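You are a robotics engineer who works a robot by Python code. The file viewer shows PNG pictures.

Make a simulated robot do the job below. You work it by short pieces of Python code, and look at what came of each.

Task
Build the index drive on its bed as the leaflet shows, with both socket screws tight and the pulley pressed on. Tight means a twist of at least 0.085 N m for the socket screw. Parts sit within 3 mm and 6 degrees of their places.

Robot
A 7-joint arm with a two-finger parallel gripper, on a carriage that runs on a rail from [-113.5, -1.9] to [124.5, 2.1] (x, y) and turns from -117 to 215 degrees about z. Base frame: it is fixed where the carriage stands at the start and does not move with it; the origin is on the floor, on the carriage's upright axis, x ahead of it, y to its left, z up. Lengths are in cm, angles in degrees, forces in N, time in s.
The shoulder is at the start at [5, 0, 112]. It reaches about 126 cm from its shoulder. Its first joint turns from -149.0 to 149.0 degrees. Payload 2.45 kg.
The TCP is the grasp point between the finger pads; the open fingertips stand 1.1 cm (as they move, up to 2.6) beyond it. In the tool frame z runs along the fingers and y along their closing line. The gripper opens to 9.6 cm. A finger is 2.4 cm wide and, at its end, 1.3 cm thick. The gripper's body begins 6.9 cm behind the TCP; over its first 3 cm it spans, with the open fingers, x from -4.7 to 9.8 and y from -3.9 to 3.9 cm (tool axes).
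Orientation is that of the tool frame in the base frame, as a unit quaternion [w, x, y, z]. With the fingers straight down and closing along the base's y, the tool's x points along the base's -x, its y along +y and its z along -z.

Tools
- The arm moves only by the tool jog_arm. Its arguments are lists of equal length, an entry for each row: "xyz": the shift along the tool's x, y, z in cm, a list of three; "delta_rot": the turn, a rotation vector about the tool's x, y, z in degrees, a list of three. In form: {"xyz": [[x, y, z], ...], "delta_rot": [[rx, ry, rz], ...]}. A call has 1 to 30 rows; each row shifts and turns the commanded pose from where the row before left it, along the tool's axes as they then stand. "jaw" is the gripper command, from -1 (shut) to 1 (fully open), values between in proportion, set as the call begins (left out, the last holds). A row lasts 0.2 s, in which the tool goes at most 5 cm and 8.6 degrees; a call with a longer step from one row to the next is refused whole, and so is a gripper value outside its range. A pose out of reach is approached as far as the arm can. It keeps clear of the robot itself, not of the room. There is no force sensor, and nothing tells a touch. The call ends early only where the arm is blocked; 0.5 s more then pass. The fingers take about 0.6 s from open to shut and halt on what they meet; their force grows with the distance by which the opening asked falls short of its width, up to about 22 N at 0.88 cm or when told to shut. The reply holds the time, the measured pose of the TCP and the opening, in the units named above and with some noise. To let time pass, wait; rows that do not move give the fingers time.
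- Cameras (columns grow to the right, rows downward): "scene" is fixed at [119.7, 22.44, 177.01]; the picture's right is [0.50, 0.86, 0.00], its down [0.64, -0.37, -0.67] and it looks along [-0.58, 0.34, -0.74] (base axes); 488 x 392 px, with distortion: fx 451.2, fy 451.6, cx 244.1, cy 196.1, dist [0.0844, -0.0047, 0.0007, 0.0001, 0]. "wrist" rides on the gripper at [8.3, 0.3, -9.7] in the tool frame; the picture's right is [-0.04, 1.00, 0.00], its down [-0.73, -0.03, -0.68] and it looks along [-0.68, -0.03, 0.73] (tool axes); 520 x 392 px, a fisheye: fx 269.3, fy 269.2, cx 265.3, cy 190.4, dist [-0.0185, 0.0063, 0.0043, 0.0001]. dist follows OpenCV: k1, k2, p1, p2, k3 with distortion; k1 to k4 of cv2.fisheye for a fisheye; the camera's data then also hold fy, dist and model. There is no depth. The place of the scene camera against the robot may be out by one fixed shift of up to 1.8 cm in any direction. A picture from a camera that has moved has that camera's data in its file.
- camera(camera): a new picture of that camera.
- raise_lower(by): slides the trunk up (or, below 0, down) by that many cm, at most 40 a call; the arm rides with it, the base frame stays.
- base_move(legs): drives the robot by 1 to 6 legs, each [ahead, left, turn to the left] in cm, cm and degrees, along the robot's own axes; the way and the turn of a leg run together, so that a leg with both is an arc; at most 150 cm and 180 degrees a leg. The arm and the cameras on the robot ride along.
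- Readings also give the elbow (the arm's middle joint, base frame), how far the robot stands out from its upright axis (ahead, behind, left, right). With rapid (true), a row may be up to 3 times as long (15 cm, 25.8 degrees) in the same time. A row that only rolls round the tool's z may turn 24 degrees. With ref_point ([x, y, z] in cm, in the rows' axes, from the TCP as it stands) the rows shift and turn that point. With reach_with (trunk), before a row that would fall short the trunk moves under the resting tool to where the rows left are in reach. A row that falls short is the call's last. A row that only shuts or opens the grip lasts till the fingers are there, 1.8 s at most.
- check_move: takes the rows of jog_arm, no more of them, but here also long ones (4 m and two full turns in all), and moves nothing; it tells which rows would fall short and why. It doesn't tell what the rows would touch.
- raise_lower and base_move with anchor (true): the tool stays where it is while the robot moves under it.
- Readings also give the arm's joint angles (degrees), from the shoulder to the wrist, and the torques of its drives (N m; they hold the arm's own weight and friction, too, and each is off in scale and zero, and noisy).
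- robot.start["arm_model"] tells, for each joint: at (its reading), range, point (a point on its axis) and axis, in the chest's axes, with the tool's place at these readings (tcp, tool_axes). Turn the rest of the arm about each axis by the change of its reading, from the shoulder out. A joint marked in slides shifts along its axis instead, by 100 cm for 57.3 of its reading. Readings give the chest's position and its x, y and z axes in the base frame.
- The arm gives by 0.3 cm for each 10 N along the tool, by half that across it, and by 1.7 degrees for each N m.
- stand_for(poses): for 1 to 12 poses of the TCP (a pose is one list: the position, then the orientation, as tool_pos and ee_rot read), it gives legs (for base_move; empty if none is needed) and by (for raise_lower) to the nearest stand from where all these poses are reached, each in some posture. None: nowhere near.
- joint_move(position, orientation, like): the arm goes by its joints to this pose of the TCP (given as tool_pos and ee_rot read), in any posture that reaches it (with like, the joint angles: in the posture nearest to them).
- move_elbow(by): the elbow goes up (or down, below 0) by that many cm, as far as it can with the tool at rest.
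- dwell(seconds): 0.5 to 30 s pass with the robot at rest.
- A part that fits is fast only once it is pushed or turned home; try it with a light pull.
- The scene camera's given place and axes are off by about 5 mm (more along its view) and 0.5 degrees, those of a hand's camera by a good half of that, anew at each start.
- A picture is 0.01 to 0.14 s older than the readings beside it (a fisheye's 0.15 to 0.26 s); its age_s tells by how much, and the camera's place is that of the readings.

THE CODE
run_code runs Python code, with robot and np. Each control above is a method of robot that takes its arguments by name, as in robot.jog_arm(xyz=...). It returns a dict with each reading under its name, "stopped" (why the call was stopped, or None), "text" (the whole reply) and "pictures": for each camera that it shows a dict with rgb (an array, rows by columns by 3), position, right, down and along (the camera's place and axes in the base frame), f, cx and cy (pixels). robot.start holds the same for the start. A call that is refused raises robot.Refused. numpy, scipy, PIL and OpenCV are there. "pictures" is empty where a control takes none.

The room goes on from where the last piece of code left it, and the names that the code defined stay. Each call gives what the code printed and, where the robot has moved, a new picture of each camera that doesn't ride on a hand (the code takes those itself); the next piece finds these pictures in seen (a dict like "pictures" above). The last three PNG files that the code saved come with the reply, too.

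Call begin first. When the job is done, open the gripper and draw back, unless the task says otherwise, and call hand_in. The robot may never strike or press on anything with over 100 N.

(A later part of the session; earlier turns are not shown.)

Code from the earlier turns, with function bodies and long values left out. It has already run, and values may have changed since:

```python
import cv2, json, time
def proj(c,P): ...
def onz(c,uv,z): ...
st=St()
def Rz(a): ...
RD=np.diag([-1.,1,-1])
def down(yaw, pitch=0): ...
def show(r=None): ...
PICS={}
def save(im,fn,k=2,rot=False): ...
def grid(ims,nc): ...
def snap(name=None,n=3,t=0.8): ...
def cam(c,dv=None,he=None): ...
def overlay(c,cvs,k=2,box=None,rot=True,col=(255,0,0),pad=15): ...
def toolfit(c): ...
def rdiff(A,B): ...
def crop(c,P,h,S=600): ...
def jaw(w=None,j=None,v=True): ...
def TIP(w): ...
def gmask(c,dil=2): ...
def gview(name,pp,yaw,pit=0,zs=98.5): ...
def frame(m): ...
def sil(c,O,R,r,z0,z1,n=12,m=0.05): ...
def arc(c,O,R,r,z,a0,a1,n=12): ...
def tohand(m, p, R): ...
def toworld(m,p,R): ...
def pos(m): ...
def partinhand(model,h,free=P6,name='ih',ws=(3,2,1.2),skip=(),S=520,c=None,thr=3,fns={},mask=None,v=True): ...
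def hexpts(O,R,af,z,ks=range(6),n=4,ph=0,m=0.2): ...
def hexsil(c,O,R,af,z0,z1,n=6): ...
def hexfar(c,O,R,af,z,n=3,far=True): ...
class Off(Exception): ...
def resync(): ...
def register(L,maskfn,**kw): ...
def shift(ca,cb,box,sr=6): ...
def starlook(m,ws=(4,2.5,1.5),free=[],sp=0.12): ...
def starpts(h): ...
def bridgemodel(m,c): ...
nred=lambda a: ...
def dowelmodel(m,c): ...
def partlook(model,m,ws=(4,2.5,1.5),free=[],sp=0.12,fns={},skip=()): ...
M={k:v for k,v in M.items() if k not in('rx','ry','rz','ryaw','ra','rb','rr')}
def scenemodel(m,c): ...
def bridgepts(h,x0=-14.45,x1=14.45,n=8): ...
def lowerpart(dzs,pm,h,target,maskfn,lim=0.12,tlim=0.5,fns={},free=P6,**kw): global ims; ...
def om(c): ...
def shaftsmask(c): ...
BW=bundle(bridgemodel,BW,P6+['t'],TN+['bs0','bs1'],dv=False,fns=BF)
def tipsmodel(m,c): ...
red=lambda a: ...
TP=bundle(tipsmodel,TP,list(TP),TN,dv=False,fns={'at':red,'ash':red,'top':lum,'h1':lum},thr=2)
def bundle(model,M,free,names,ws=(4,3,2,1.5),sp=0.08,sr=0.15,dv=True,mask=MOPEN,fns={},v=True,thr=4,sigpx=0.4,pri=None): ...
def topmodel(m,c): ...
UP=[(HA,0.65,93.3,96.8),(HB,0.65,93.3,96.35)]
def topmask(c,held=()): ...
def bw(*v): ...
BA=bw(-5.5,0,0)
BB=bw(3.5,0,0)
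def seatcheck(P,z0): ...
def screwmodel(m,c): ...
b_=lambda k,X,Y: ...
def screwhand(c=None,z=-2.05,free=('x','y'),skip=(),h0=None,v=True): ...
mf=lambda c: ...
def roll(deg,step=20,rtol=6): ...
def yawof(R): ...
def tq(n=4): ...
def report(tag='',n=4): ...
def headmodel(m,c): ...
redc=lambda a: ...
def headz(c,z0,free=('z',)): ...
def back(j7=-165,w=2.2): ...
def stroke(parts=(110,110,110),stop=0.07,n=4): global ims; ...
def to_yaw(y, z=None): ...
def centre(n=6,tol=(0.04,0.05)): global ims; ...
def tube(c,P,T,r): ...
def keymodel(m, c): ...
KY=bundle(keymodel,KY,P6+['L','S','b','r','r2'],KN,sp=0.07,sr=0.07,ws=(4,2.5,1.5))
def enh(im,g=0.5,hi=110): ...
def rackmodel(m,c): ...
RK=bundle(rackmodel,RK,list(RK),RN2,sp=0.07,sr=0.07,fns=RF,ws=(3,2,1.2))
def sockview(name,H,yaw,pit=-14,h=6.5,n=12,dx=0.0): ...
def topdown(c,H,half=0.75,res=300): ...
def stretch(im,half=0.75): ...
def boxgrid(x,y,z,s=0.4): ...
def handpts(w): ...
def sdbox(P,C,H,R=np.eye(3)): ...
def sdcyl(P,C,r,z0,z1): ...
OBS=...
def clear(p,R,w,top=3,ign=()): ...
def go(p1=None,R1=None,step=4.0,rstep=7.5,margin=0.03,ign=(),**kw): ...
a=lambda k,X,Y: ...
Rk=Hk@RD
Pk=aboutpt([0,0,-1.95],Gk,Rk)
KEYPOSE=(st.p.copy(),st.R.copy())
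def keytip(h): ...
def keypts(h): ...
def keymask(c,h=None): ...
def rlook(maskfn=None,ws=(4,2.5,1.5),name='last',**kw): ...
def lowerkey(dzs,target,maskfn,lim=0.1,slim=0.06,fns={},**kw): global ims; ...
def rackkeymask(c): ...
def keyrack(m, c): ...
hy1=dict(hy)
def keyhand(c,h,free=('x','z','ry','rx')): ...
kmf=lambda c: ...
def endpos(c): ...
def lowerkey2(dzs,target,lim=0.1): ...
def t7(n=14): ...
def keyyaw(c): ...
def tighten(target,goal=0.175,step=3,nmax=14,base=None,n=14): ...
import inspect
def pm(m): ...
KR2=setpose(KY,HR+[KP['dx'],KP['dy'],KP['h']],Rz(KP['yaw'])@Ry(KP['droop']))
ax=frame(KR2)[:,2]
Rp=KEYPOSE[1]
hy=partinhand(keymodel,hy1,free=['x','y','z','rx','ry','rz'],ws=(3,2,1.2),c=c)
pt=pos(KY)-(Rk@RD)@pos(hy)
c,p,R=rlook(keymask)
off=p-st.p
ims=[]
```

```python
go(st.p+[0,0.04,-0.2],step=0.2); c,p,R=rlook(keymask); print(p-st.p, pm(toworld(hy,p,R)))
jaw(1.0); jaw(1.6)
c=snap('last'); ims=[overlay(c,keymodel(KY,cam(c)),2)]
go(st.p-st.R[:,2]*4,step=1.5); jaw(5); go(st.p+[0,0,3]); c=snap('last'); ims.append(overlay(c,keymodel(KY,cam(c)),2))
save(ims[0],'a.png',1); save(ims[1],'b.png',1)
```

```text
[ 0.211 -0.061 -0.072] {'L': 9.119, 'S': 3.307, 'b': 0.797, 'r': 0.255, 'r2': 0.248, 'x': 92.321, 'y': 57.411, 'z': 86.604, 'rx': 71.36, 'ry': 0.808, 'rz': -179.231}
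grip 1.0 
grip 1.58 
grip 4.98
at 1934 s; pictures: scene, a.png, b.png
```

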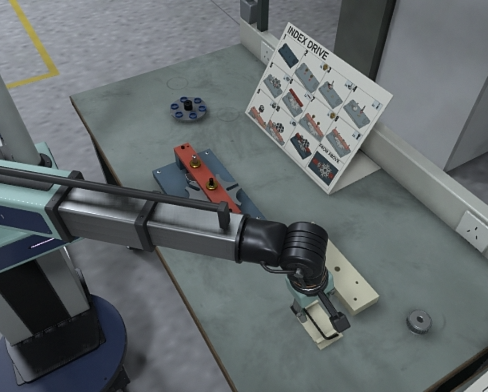

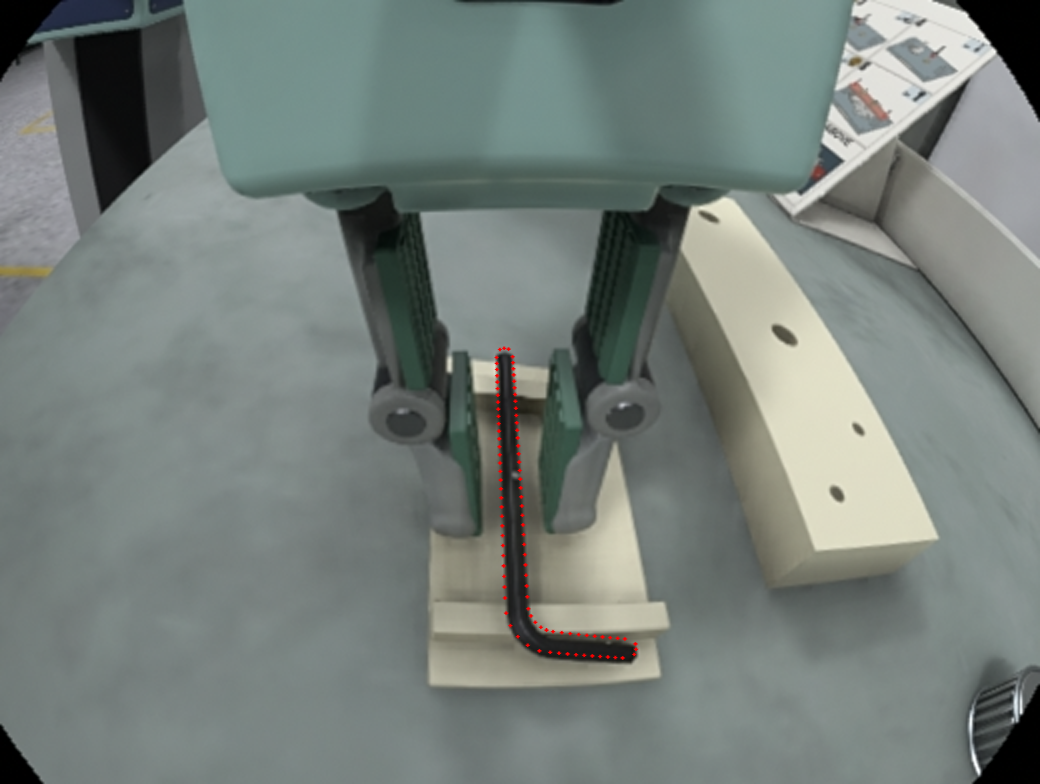

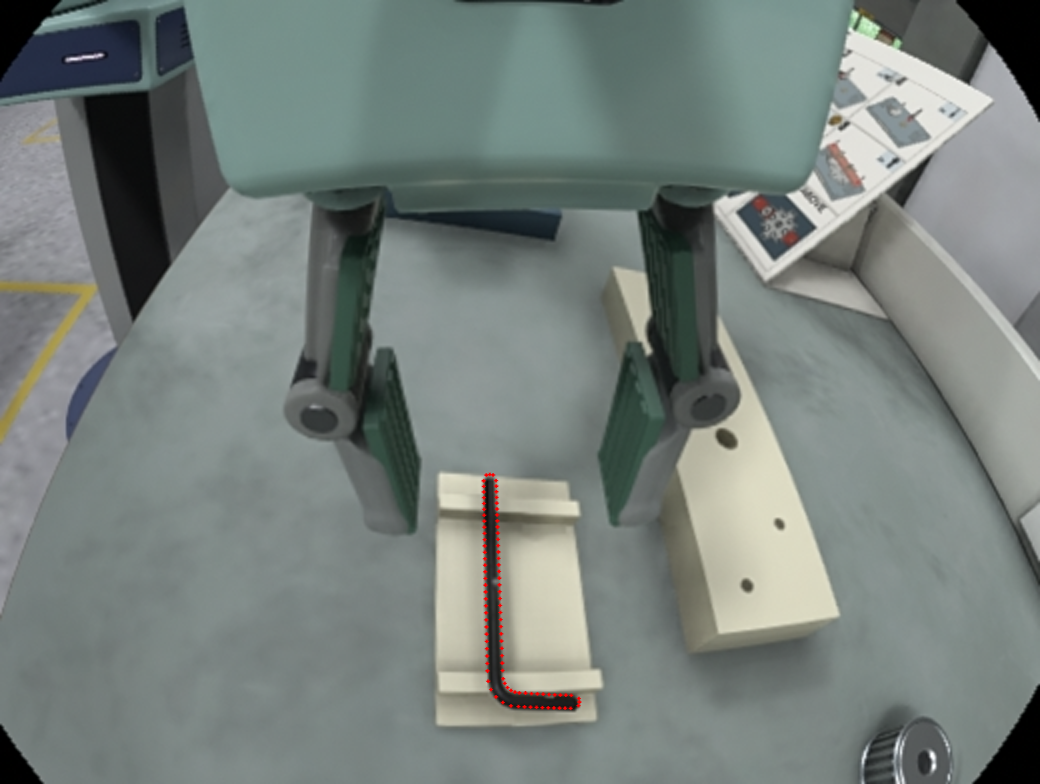

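```python
go(st.p+[0,0,4],v=False); go(None,down(120),v=False); jaw(9.6)
az=np.degrees(np.arctan2(76.5-0.5,99-35.3)); print(az)
c0=gview('pu0',[98,75.3,93.5],50,0,zs=99); show()
save(overlay(c0,{},2),'a.png',1)
g=[overlay(PICS[n],{},1.3) for n in ('pan02','pan12')]
save(np.hstack(g),'b.png',1)
g=[overlay(PICS[n],{},1.3) for n in ('pan22','pan32')]
save(np.hstack(g),'c.png',1)
```

```text
grip 9.61 
50.03167826098279
t 1942.7 pos [98.25 75.29 93.36] err [ 0.25 -0.01 -0.14] rerr [-0.01 -0.26 -0.05] grip 9.55 J [-50.0, 91.8, 14.8, 14.8, -0.4, -91.6, 0.0]
at 1943 s; pictures: scene, a.png, b.png, c.png
```

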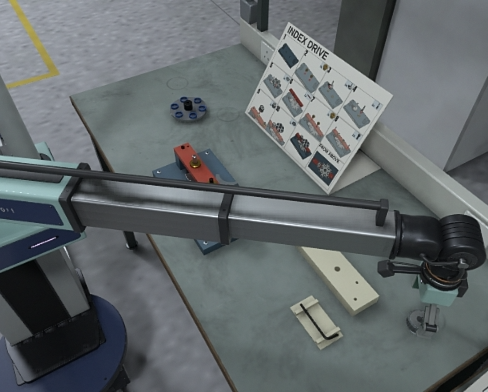

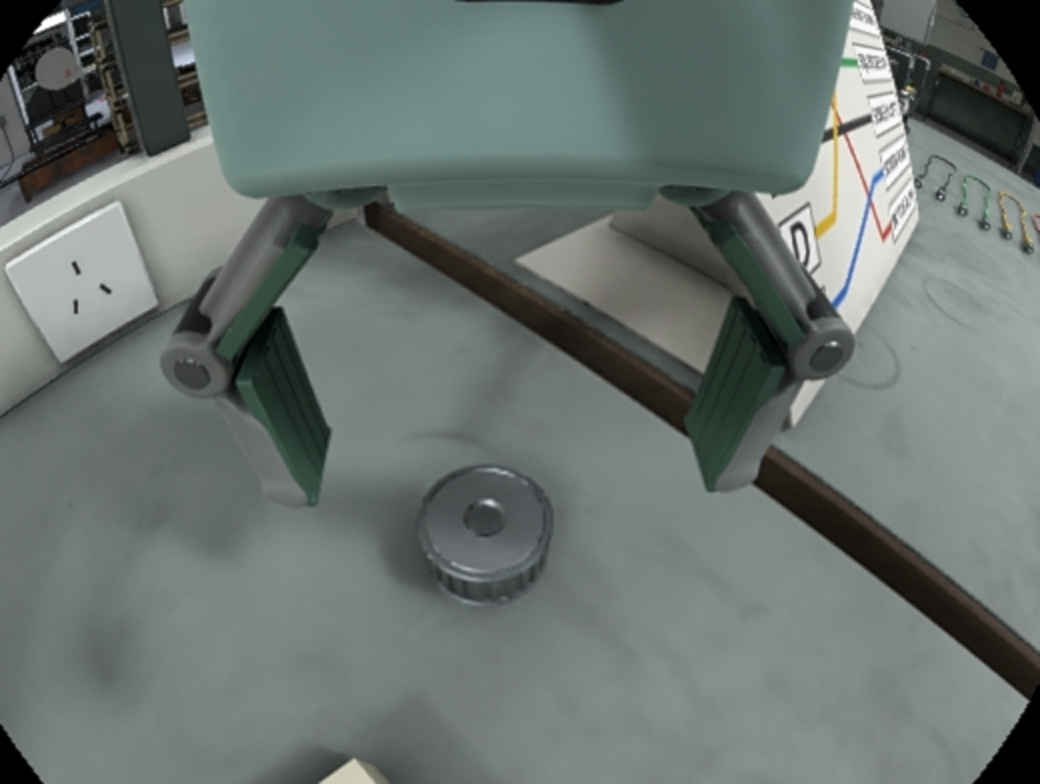

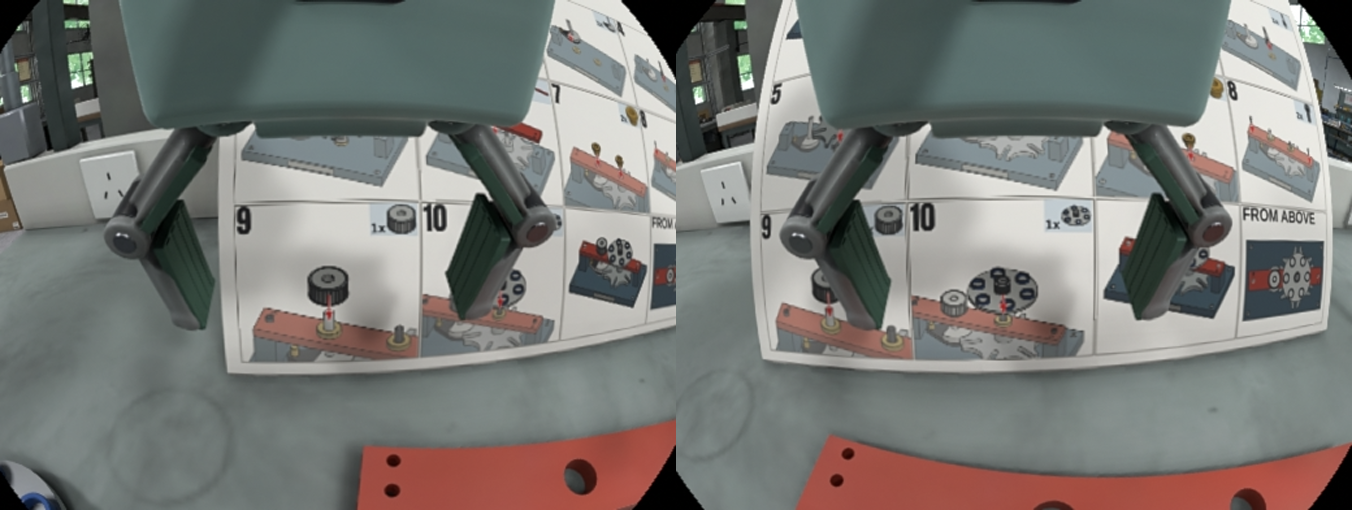

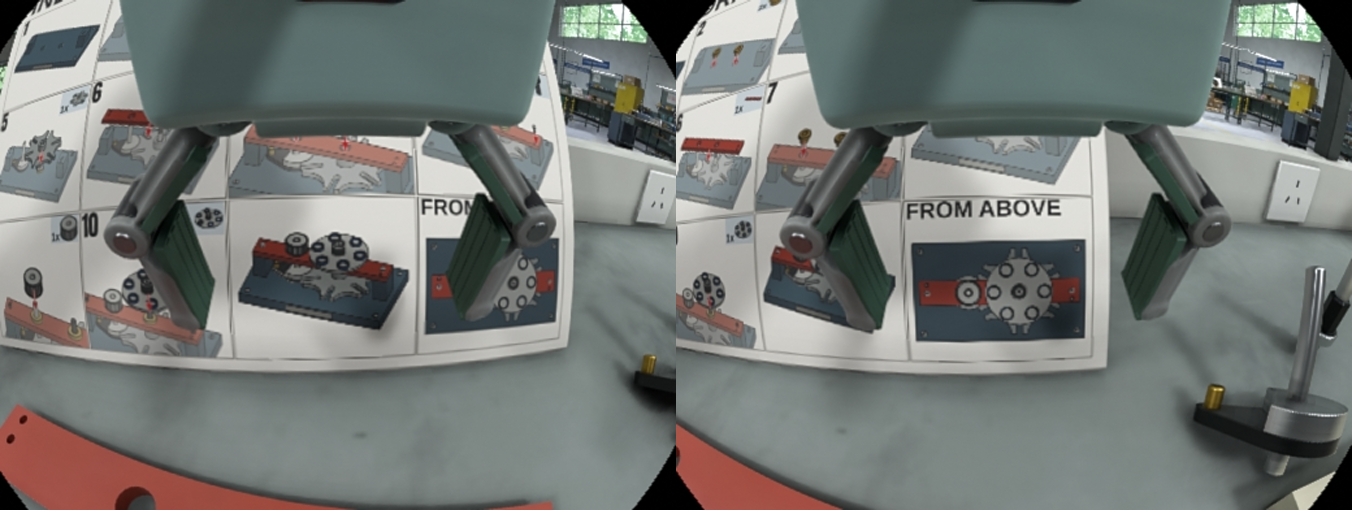

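```python
def cr(n,x,y,h,S=600):
    im=PICS[n]['rgb'][::-1,::-1]; g=(np.arange(S)+0.5)/S*2*h-h
    return cv2.remap(np.ascontiguousarray(im),*[a.astype(np.float32) for a in np.meshgrid(x+g,y+g)],cv2.INTER_LANCZOS4)
save(np.hstack([cr('pan02',255,225,50),cr('pan12',240,225,50)]),'a.png',1)
save(np.hstack([cr('pan22',245,205,50),cr('pan32',250,224,50)]),'b.png',1)
save(np.hstack([cr('pu0',243,267,45),crop('pul',[99,76.5,86.5],45)]),'c.png',1)
print(pm(TP))
```

```text
{'ax': 39.038, 'ay': 53.697, 'az': 96.727, 'bx': 48.085, 'by': 53.856, 'bz': 96.274, 'brz': 27.651}
at 1943 s; pictures: a.png, b.png, c.png
```

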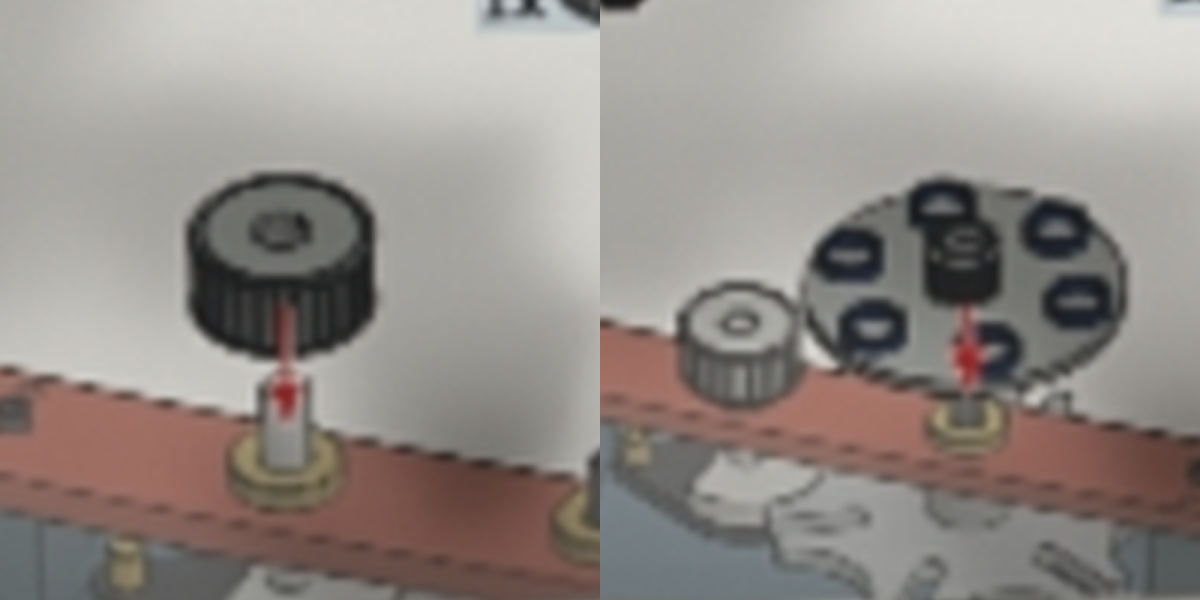

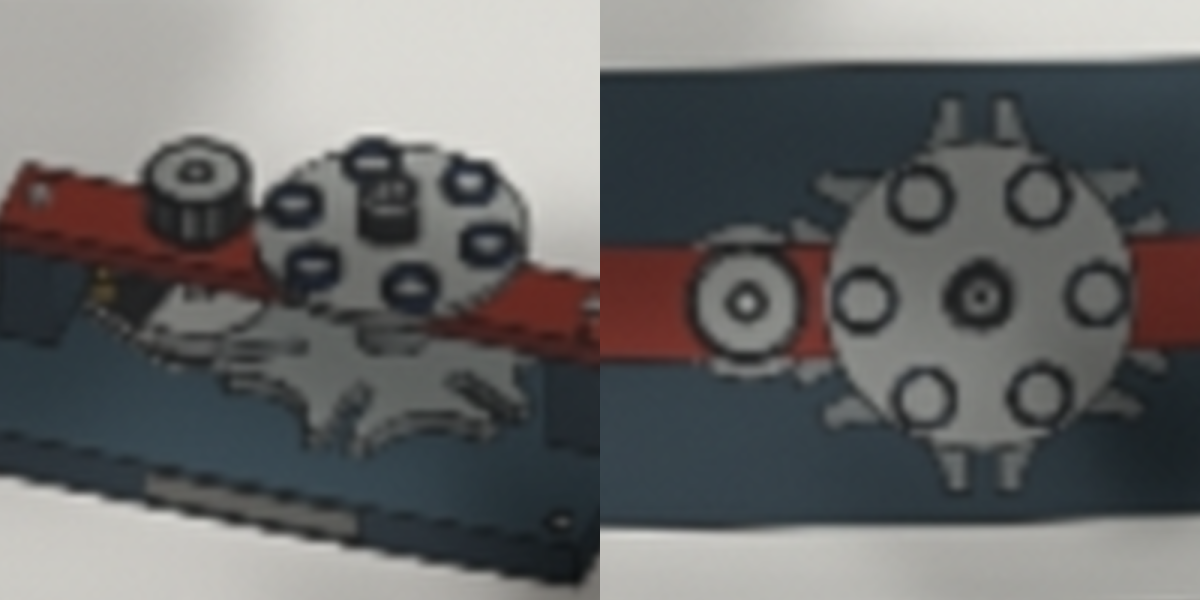

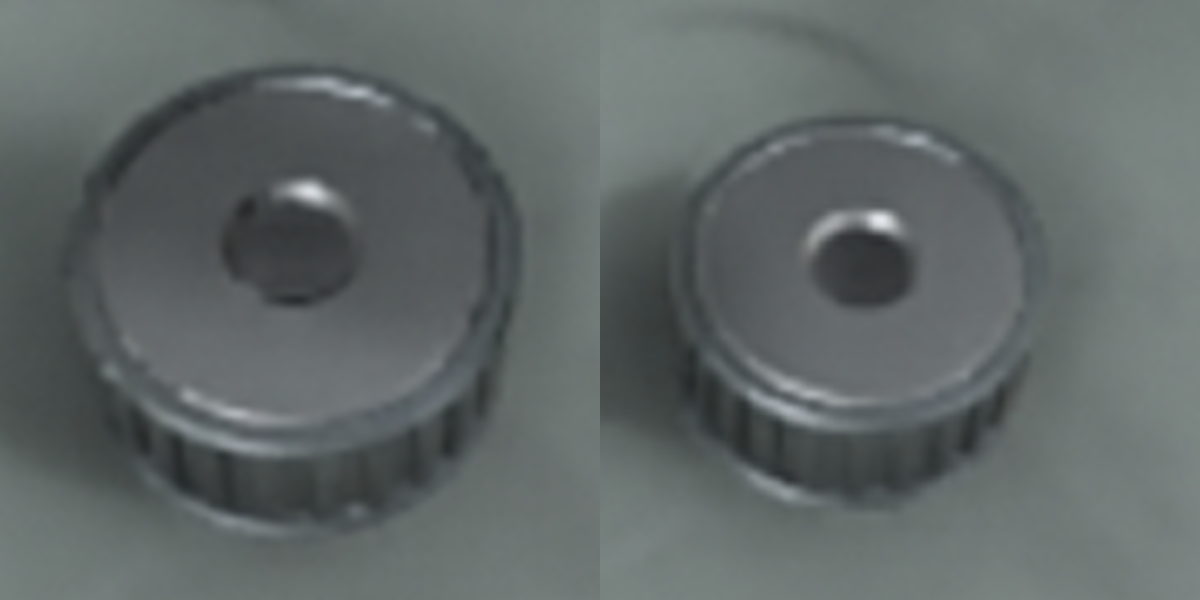

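```python
c0=PICS['pu0']; P0=onz(cam(c0),[519-243,391-259],87.3) if False else None
u=np.array([519-242.2,391-258.5]); 
try: P0=onz(cam(c0),u,87.3)
except Exception as e: print(e)
print(P0)
P0=np.array(P0).ravel()
def pv(name,yaw,back,z,pit=0):
    d=np.array([np.cos(np.radians(yaw)),np.sin(np.radians(yaw)),0]); pp=np.r_[P0[:2],z]+d*back
    return gview(name,pp,yaw,pit,zs=92.5)
pv('pu1',50,0,89.5); pv('pu2',120,0,89.5); pv('pu3',-10,0,89.5)
save(np.hstack([crop(n,P0-[0,0,1],60,500) for n in('pu1','pu2','pu3')]),'a.png',1)
```

```text
[98.401 76.777 87.3  ]
at 1956 s; pictures: scene, a.png
```

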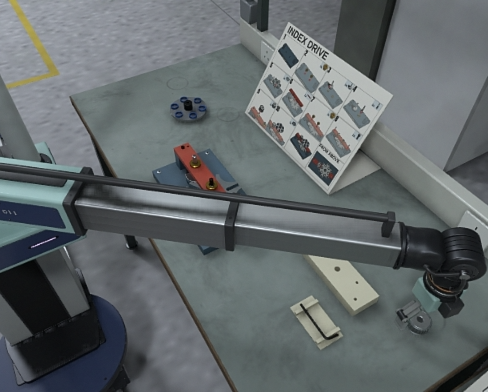

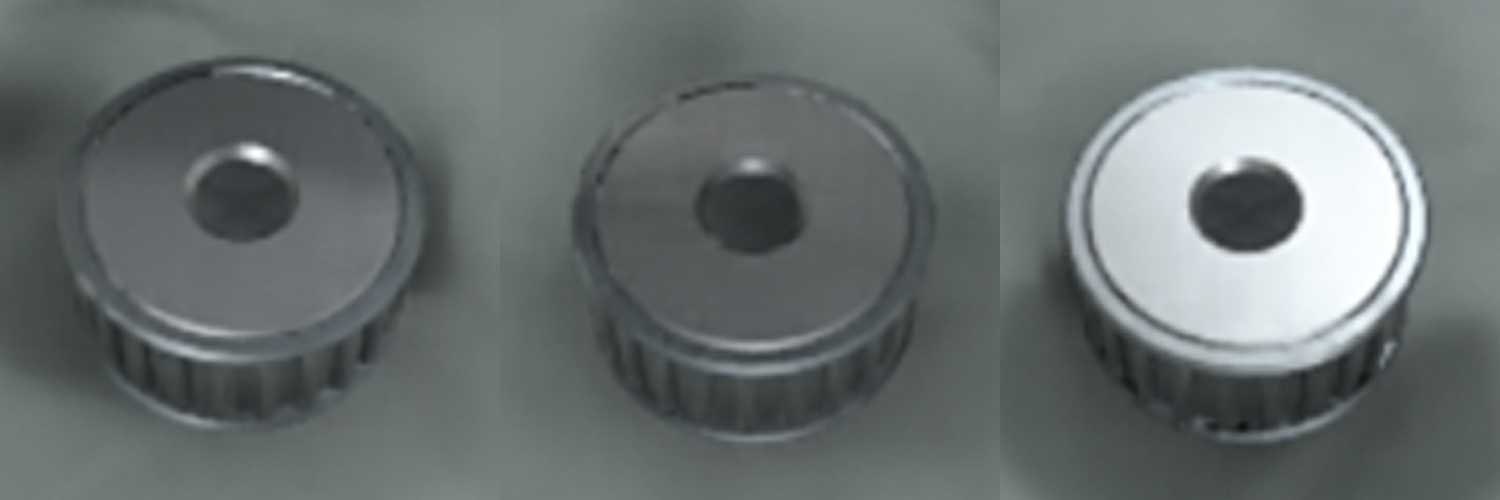

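```python
def pulmodel(m,c):
    R=frame(m); O=pos(m)
    return dict(bn=arc(c,O,R,m['rb'],0,-80,80,10),ff=arc(c,O,R,m['rf'],-m['zf'],105,255,20),fn=arc(c,O,R,m['rf'],-m['zn'],-60,60,16),bot=arc(c,O,R,m['rf'],-m['H'],-45,45,14),
                bf=arc(c,O,R,m['rb2'],0,110,250,8))
PU=dict(x=P0[0],y=P0[1],z=87.3,rx=0,ry=0,rz=0,rb=0.72,rb2=0.72,rf=2.36,zf=0.1,zn=0.25,H=2.3)
N=['pu0','pu1','pu2','pu3']
for n in N: PICS[n].pop('dv',None)
PU=bundle(pulmodel,PU,['x','y','z','rf'],N,ws=(5,3),sp=0.08,sr=0.1,thr=3)
PU=bundle(pulmodel,PU,['x','y','z','rf','rb','rb2','zf','zn','H'],N,ws=(2,1.5,1.2),sp=0.08,sr=0.1,thr=3)
save(grid([overlay(PICS[n],pulmodel(PU,cam(n)),600,'auto') for n in N],2),'a.png',1)
```

```text
x=98.439(0.044) y=76.802(0.046) z=87.439(0.074) rf=2.282(0.012)
   pu0 68 med|e| 0.34 [ 0.097  0.082 -0.014  0.005  0.007 -0.003]
   pu1 62 med|e| 0.58 [ 0.056 -0.126 -0.126 -0.003  0.025  0.001]
   pu2 60 med|e| 0.73 [-0.021  0.045 -0.028 -0.017 -0.006 -0.   ]
   pu3 66 med|e| 0.27 [-0.131 -0.001  0.168 -0.001  0.015 -0.   ]
x=98.426(0.048) y=76.835(0.050) z=87.388(0.096) rf=2.328(0.019) rb=0.729(0.010) rb2=0.733(0.013) zf=0.100(0.027) zn=0.137(0.035) H=1.915(0.040)
   pu0 60 med|e| 0.14 [ 0.037  0.058  0.078 -0.002  0.025 -0.001]
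   pu1 59 med|e| 0.13 [ 0.018 -0.132 -0.086  0.008  0.022  0.   ]
   pu2 52 med|e| 0.15 [-0.021  0.073 -0.041  0.016 -0.001 -0.   ]
   pu3 53 med|e| 0.15 [-0.033  0.001  0.05  -0.007 -0.006 -0.   ]
at 1956 s; pictures: a.png
```

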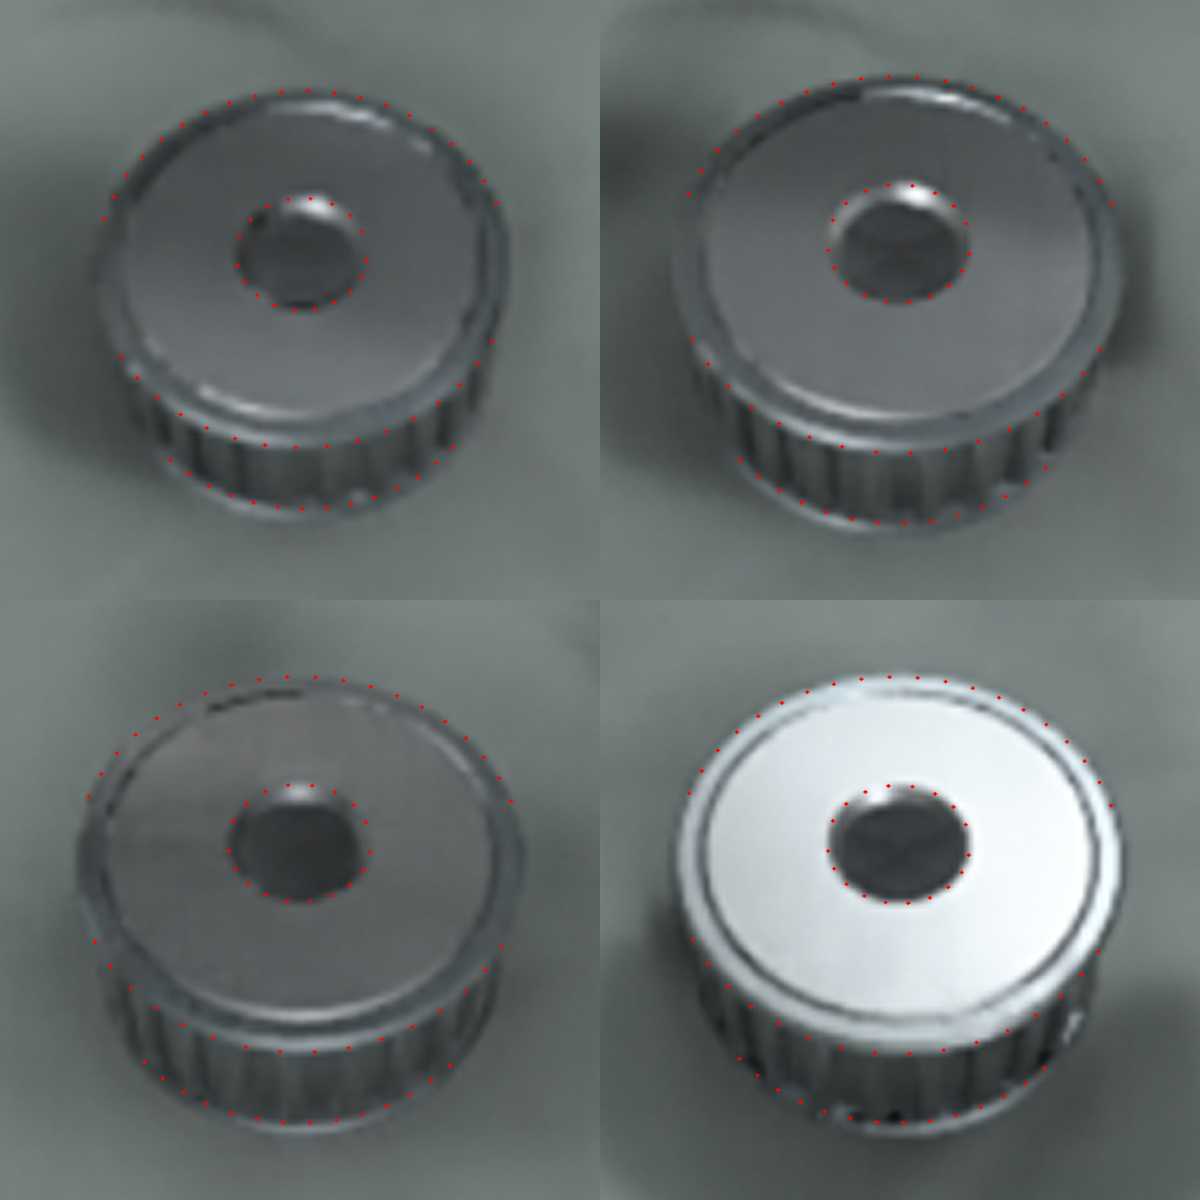

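```python
print(BA,BB,pm(BW)); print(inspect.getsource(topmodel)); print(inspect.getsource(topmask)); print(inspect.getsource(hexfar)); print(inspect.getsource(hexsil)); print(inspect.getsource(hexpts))
for n in ['tb0','tb1','tb2','tb3','chk','sh0','sh1']:
    c=PICS[n]; print(n,c['cmd'][0],yawof(c['cmd'][1]) if 'yawof' in globals() else '',c['grip'])
print([ (u.min(0).round(2),u.max(0).round(2)) for u in UP] if isinstance(UP,list) else type(UP))
go(st.p+[0,0,5],v=False); go([92,68,104],down(50),v=False); go([60,50,104],down(90),v=False); show()
```

```text
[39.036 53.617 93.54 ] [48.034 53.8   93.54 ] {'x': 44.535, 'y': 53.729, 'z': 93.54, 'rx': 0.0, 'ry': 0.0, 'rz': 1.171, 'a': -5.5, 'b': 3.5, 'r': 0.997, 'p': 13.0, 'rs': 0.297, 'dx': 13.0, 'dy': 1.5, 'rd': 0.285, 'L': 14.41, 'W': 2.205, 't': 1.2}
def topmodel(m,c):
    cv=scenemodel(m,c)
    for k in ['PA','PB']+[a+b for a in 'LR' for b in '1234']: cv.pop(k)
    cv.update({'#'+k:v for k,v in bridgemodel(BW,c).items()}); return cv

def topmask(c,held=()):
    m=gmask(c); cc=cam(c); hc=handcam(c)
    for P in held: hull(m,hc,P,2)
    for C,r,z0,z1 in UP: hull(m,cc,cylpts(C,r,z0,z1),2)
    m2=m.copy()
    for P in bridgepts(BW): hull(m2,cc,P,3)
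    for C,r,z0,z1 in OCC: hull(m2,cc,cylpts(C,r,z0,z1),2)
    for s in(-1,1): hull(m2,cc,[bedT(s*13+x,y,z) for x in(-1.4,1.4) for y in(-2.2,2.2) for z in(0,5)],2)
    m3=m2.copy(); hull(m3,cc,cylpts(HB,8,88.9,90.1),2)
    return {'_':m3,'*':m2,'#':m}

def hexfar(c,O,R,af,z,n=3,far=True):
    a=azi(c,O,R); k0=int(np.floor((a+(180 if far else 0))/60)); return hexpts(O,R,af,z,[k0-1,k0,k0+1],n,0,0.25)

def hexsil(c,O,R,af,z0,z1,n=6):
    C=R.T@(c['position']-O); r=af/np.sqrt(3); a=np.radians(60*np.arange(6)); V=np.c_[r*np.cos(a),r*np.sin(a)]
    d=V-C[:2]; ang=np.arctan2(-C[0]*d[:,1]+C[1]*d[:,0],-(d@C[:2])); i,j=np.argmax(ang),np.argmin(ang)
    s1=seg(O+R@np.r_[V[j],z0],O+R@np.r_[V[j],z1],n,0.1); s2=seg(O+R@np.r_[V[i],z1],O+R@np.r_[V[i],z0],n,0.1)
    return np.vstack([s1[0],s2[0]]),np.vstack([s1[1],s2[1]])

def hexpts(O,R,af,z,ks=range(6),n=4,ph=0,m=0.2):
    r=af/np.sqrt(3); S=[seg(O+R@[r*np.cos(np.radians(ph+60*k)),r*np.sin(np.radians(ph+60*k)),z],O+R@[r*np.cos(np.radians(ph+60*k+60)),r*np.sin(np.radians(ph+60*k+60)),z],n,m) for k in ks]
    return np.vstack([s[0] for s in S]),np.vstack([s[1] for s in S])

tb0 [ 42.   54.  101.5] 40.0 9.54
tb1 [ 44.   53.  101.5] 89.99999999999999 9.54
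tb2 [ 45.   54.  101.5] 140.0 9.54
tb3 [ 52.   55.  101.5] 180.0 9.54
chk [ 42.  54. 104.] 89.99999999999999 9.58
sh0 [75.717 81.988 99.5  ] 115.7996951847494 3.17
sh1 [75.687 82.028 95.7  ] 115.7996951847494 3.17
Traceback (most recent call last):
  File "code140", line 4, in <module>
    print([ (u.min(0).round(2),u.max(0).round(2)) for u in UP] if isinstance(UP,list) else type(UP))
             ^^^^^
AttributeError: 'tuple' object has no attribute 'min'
at 1956 s; pictures: none, as the robot has not moved
```

```python
print(UP)
go(st.p+[0,0,5],v=False); go([92,68,104],down(50),v=False); go([60,50,104],down(90),v=False); show()
V=[('tp0',[48.06,53.8,99.2],90),('tp1',[48.06,53.8,99.2],150),('tp2',[48.06,53.8,99.2],30),('tp3',[39.05,53.63,99.2],30),('tp4',[39.05,53.63,99.2],150),('tp5',[39.05,53.63,99.2],90)]
for n,pp,y in V:
    c=gview(n,pp,y,0,zs=None); c['mask']=topmask(c); bundle(topmodel,M,[],[c],ws=(4,2.5,1.5),sp=0.3,sr=0.07,v=False); p,R=toolfit(c); print(n,p-st.p,rdiff(R,st.R))
save(grid([crop(n,[48.06,53.8,95.3],28,400) for n in('tp0','tp1','tp2')]+[crop(n,[39.05,53.63,95.5],28,400) for n in('tp5','tp4','tp3')],3),'a.png',1)
c=PICS['tp5']; save(overlay(c,topmodel(M,cam(c)),2),'b.png',1)
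```

```text
[(array([39.065, 53.626, 87.319]), 0.65, 93.3, 96.8), (array([48.063, 53.8  , 87.319]), 0.65, 93.3, 96.35), (array([39.036, 53.617, 93.54 ]), 1.5, 93.5, 94.5), (array([48.034, 53.8  , 93.54 ]), 1.5, 93.5, 94.5), (array([57.532, 53.995, 93.54 ]), 0.5, 93.5, 94.2), (array([31.538, 53.463, 93.54 ]), 0.5, 93.5, 94.2)]
t 1962.1 pos [ 60.22  49.91 103.84] err [ 0.22 -0.09 -0.16] rerr [ 0.24 -0.57  0.16] grip 9.6 J [-63.4, 103.7, 3.1, 3.1, -0.3, -103.3, -26.6]  
tp0 [ 0.239 -0.021 -0.36 ] [ 0.231 -0.319  0.096]
tp1 [ 0.132 -0.051 -0.345] [-0.042 -0.094  0.078]
tp2 [ 0.177 -0.045 -0.345] [-0.015 -0.245  0.27 ]
tp3 [ 0.124 -0.078 -0.342] [-0.003 -0.316  0.304]
tp4 [ 0.147 -0.172 -0.312] [ 0.232 -0.145 -0.084]
tp5 [ 0.158 -0.172 -0.279] [-0.048 -0.271  0.176]
at 1983 s; pictures: scene, a.png, b.png
```

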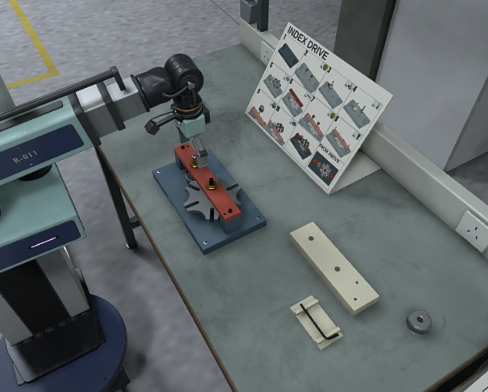

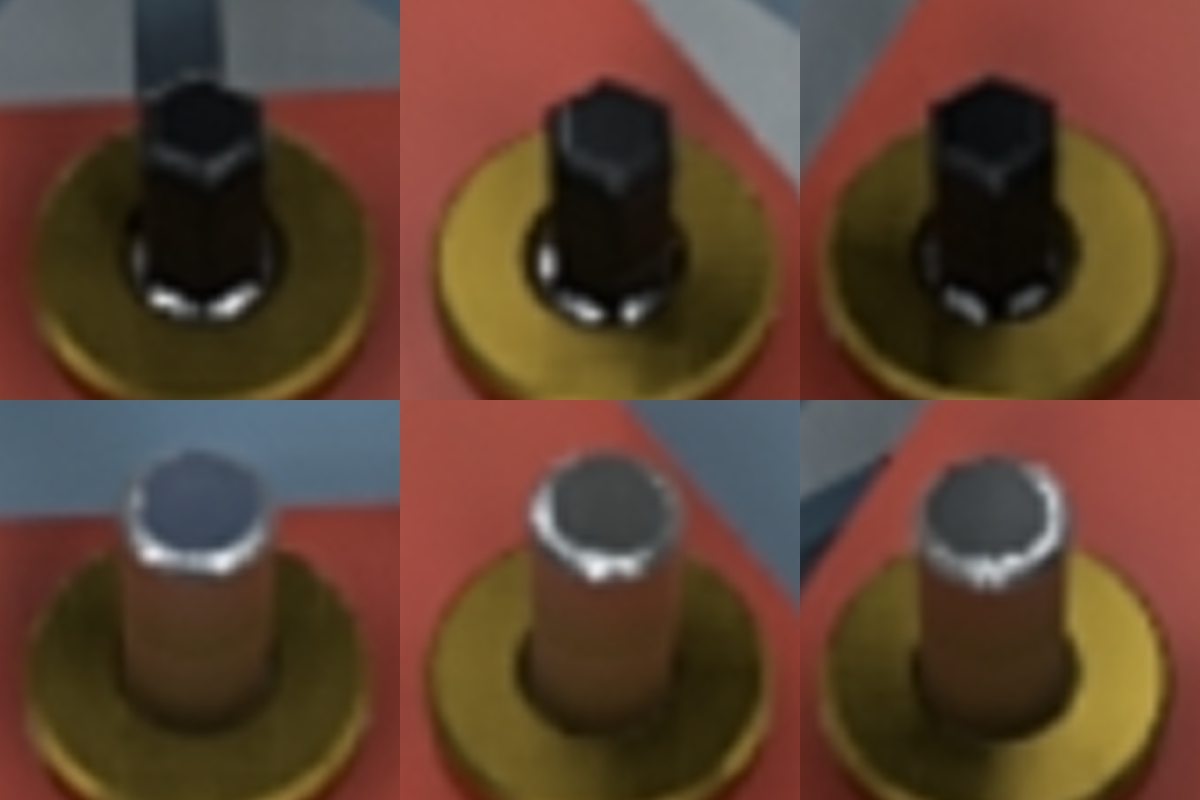

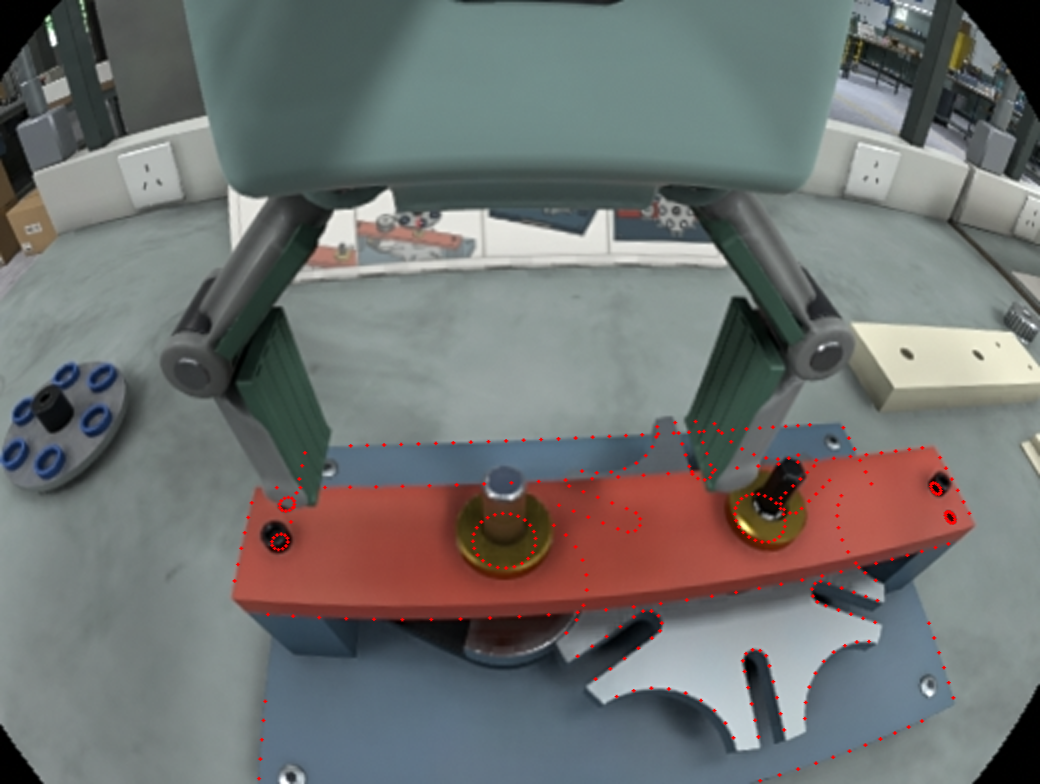

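```python
def tips2(m,c):
    I=np.eye(3); A=np.array([m['ax'],m['ay'],m['az']]); B=np.array([m['bx'],m['by'],m['bz']]); RB=Rz(m['brz'])
    UA=np.array([m['ux'],m['uy'],m['uz']]); UB=np.array([m['vx'],m['vy'],m['uz']])
    return dict(at=arc(c,A,I,m['ra'],0,120,240,10),an=arc(c,A,I,0.6,-m['ch'],-60,60,8),ash=sil(c,A,I,m['rs'],-2.0,-0.25,10),
                top=hexfar(c,B,RB,m['aft'],0),h1=hexsil(c,B,RB,m['af'],-1.2,-0.2),
                u1=arc(c,UA,I,m['ru'],0,95,145,6),u2=arc(c,UA,I,m['ru'],0,215,265,6),u3=arc(c,UA,I,m['ru'],-m['tu'],-65,65,14),
                v1=arc(c,UB,I,m['ru'],0,95,145,6),v2=arc(c,UB,I,m['ru'],0,215,265,6),v3=arc(c,UB,I,m['ru'],-m['tu'],-65,65,14))
T2=dict(TP); T2.update(ra=0.52,ch=0.12,rs=0.6,aft=0.9,af=0.98,ux=39.04,uy=53.62,vx=48.03,vy=53.8,uz=94.25,ru=1.45,tu=0.35,brz=31)
N=['tp%d'%i for i in range(6)]
class Fix: pass
def fixedviews(N):
    out=[]
    for n in N:
        c=PICS[n] if isinstance(n,str) else n; d={k:c[k] for k in c if k not in('dv','mask')}; d['trep']=toolfit(c); d['mask']=gmask(c,1); out.append(d)
    return out
FV=fixedviews(N)
T2=bundle(tips2,T2,['ax','ay','az','bx','by','bz','brz','ux','uy','vx','vy','uz','ru','tu'],FV,ws=(3,2),dv=False,thr=3)
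T2=bundle(tips2,T2,['ax','ay','az','bx','by','bz','brz','ux','uy','vx','vy','uz','ru','tu','ra','ch','rs','aft','af'],FV,ws=(1.5,1.2),dv=False,thr=3)
def ov(d,cv,P,h,S=400):
    cc=cam(d); u=proj(cc,np.array(P,float)); return overlay(cc,cv,S,(u[0],u[1],h))
save(grid([ov(d,tips2(T2,cam(d)),[48.06,53.8,95.0],32) for d in FV[:3]]+[ov(d,tips2(T2,cam(d)),[39.05,53.63,95.2],32) for d in FV[3:]],3),'a.png',1)
```

```text
ax=39.038(0.004) ay=53.688(0.005) az=96.741(0.008) bx=48.090(0.005) by=53.863(0.005) bz=96.271(0.010) brz=28.768(1.227) ux=39.008(0.005) uy=53.648(0.006) vx=48.107(0.006) vy=53.869(0.007) uz=94.315(0.015) ru=1.438(0.006) tu=0.186(0.025)
    99 med|e| 0.53 
    104 med|e| 0.25 
    60 med|e| 0.51 
    103 med|e| 0.31 
    94 med|e| 0.55 
    100 med|e| 0.22 
ax=39.036(0.004) ay=53.689(0.004) az=96.754(0.020) bx=48.089(0.005) by=53.864(0.005) bz=96.255(0.015) brz=29.249(1.146) ux=39.010(0.005) uy=53.644(0.006) vx=48.105(0.005) vy=53.858(0.007) uz=94.296(0.014) ru=1.453(0.006) tu=0.142(0.025) ra=0.495(0.014) ch=-0.019(0.023) rs=0.591(0.003) aft=0.919(0.015) af=0.952(0.007)
    97 med|e| 0.24 
    103 med|e| 0.20 
    52 med|e| 0.33 
    94 med|e| 0.21 
    89 med|e| 0.39 
    100 med|e| 0.21
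at 1983 s; pictures: a.png
```

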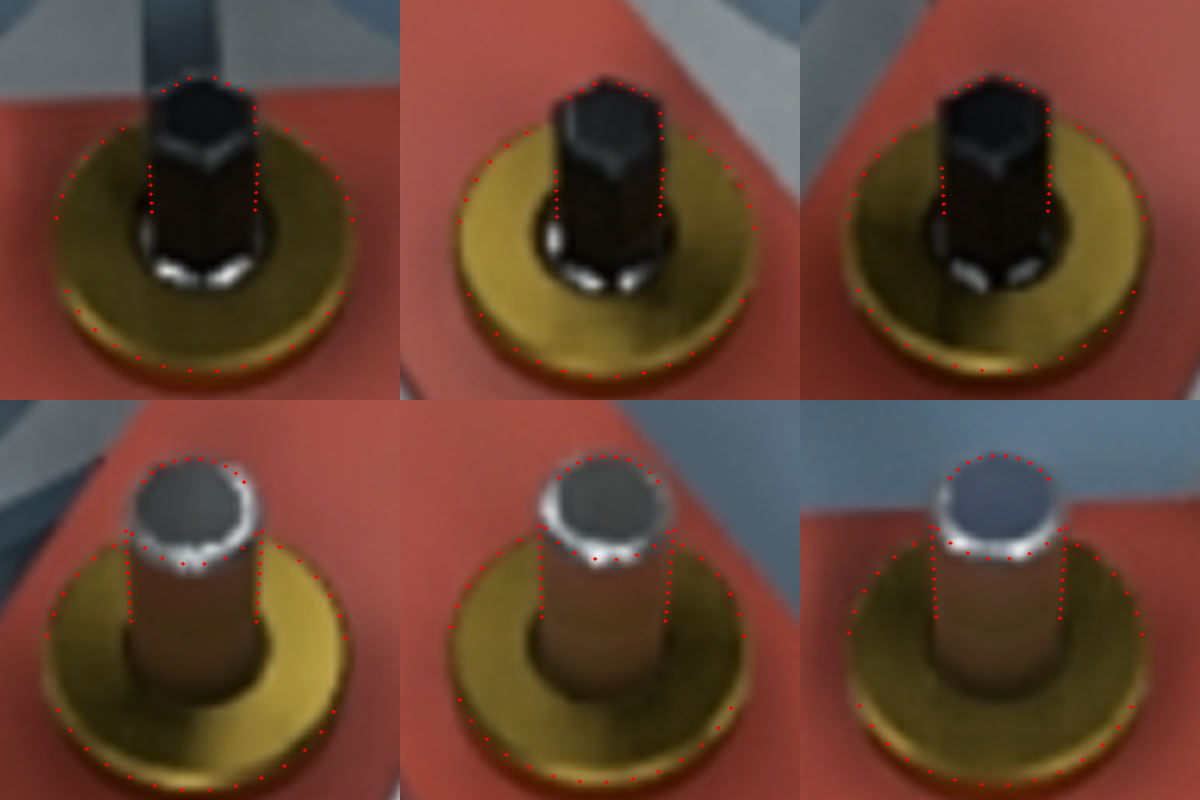

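```python
TA=np.array([T2['ax'],T2['ay'],96.72]); TB=np.array([T2['bx'],T2['by'],96.26])
PU['H']=2.2
def pulmodel(m,c):
    R=frame(m); O=pos(m)
    return dict(bn=arc(c,O,R,m['rb'],0,-80,80,10),ff=arc(c,O,R,m['rf'],-m['zf'],105,255,20),fn=arc(c,O,R,m['rf'],-m['zn'],-60,60,16),bf=arc(c,O,R,m['rb2'],0,110,250,8))
go(st.p+[0,0,5],v=False); go([60,55,104],v=False); go([92,68,102],down(50),v=False)
go([PU['x']-0.2,PU['y'],94],v=False); jaw(6.6); go([PU['x']-0.2,PU['y'],90.5],step=2)
c,p,R=partlook(pulmodel,PU,ws=(4,2.5,1.5),sp=0.15)
print(TIP(4.6),TIP(6.6))
save(overlay(c,pulmodel(PU,cam(c)),2),'a.png',1)
```

```text
grip 6.57 

    43 med|e| 0.12 [0.025 0.1   0.017 0.01  0.005 0.   ]
[ 0.149  0.072 -0.114] [ 0.224 -0.029  0.155]
2.382 2.0500000000000003
at 1992 s; pictures: scene, a.png
```

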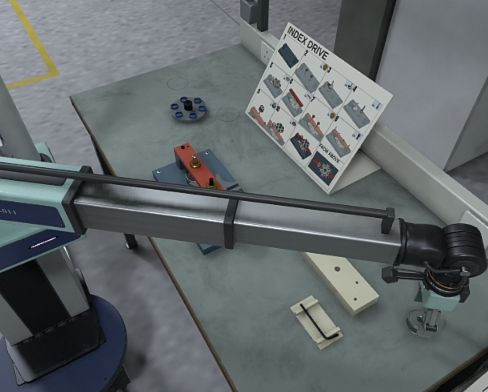

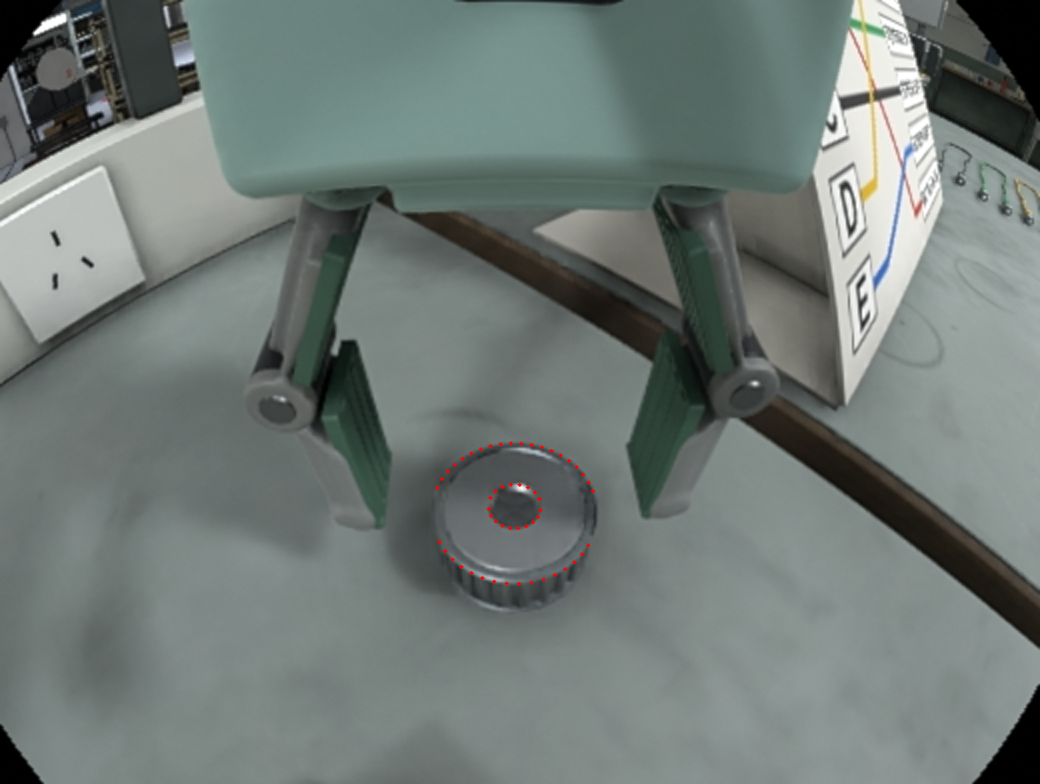

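```python
pg=np.array([PU['x'],PU['y'],87.68]); off=p-st.p
go(pg-off+[0,0,0.7],step=1,ign=('pulley',)); c,p,R=partlook(pulmodel,PU,ws=(3,2,1.2),sp=0.15); off=p-st.p
go(pg-off,step=0.5,ign=('pulley',)); c,p,R=partlook(pulmodel,PU,ws=(3,2,1.2),sp=0.15); print(p-pg); hp0=tohand(PU,p,R); print(pm(hp0))
ims=[overlay(c,pulmodel(PU,cam(c)),600,'auto',pad=40)]
T0=tq(3); print(T0)
jaw(5.1); jaw(4.5); jaw(j=-1); print(tq(3)-T0)
hp=partinhand(pulmodel,hp0,free=['x','y','z'],S=600)
del OBS['pulley']
go(st.p+[0,0,1.0],step=0.5); print(tq(3)-T0); hp=partinhand(pulmodel,hp,free=['x','y','z','rx','ry'],S=600)
save(grid(ims,3),'a.png',1)
```

```text
47 med|e| 0.14 [ 0.005  0.087 -0.133  0.013  0.003 -0.   ]
[ 0.168  0.064 -0.097] [ 0.153 -0.005  0.02 ]

    48 med|e| 0.10 [-0.033 -0.14   0.055  0.021  0.001  0.   ]
[ 0.192  0.049 -0.051] [ 0.144 -0.048  0.154]
[ 0.024 -0.015  0.046]
{'x': -0.005, 'y': 0.028, 'z': -0.338, 'rx': -0.055, 'ry': 0.141, 'rz': -50.154, 'rb': 0.729, 'rb2': 0.733, 'rf': 2.328, 'zf': 0.1, 'zn': 0.137, 'H': 2.2}
[-0.413 32.457 -1.307 -1.873  0.113 -0.197 -0.207]
grip 5.1 
grip 4.69 
grip 4.69 
[-0.057 -0.01   0.393  0.337  0.05   0.     0.053]
x=0.010(0.016) y=0.005(0.007) z=-0.366(0.022)
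    41 med|e| 0.13 
[-0.323  1.217  0.177 -0.02   0.023 -0.07  -0.02 ]
x=-0.021(0.037) y=0.011(0.007) z=-0.320(0.052) rx=-0.529(0.356) ry=0.664(0.561)
    42 med|e| 0.10
at 2005 s; pictures: scene, a.png
```

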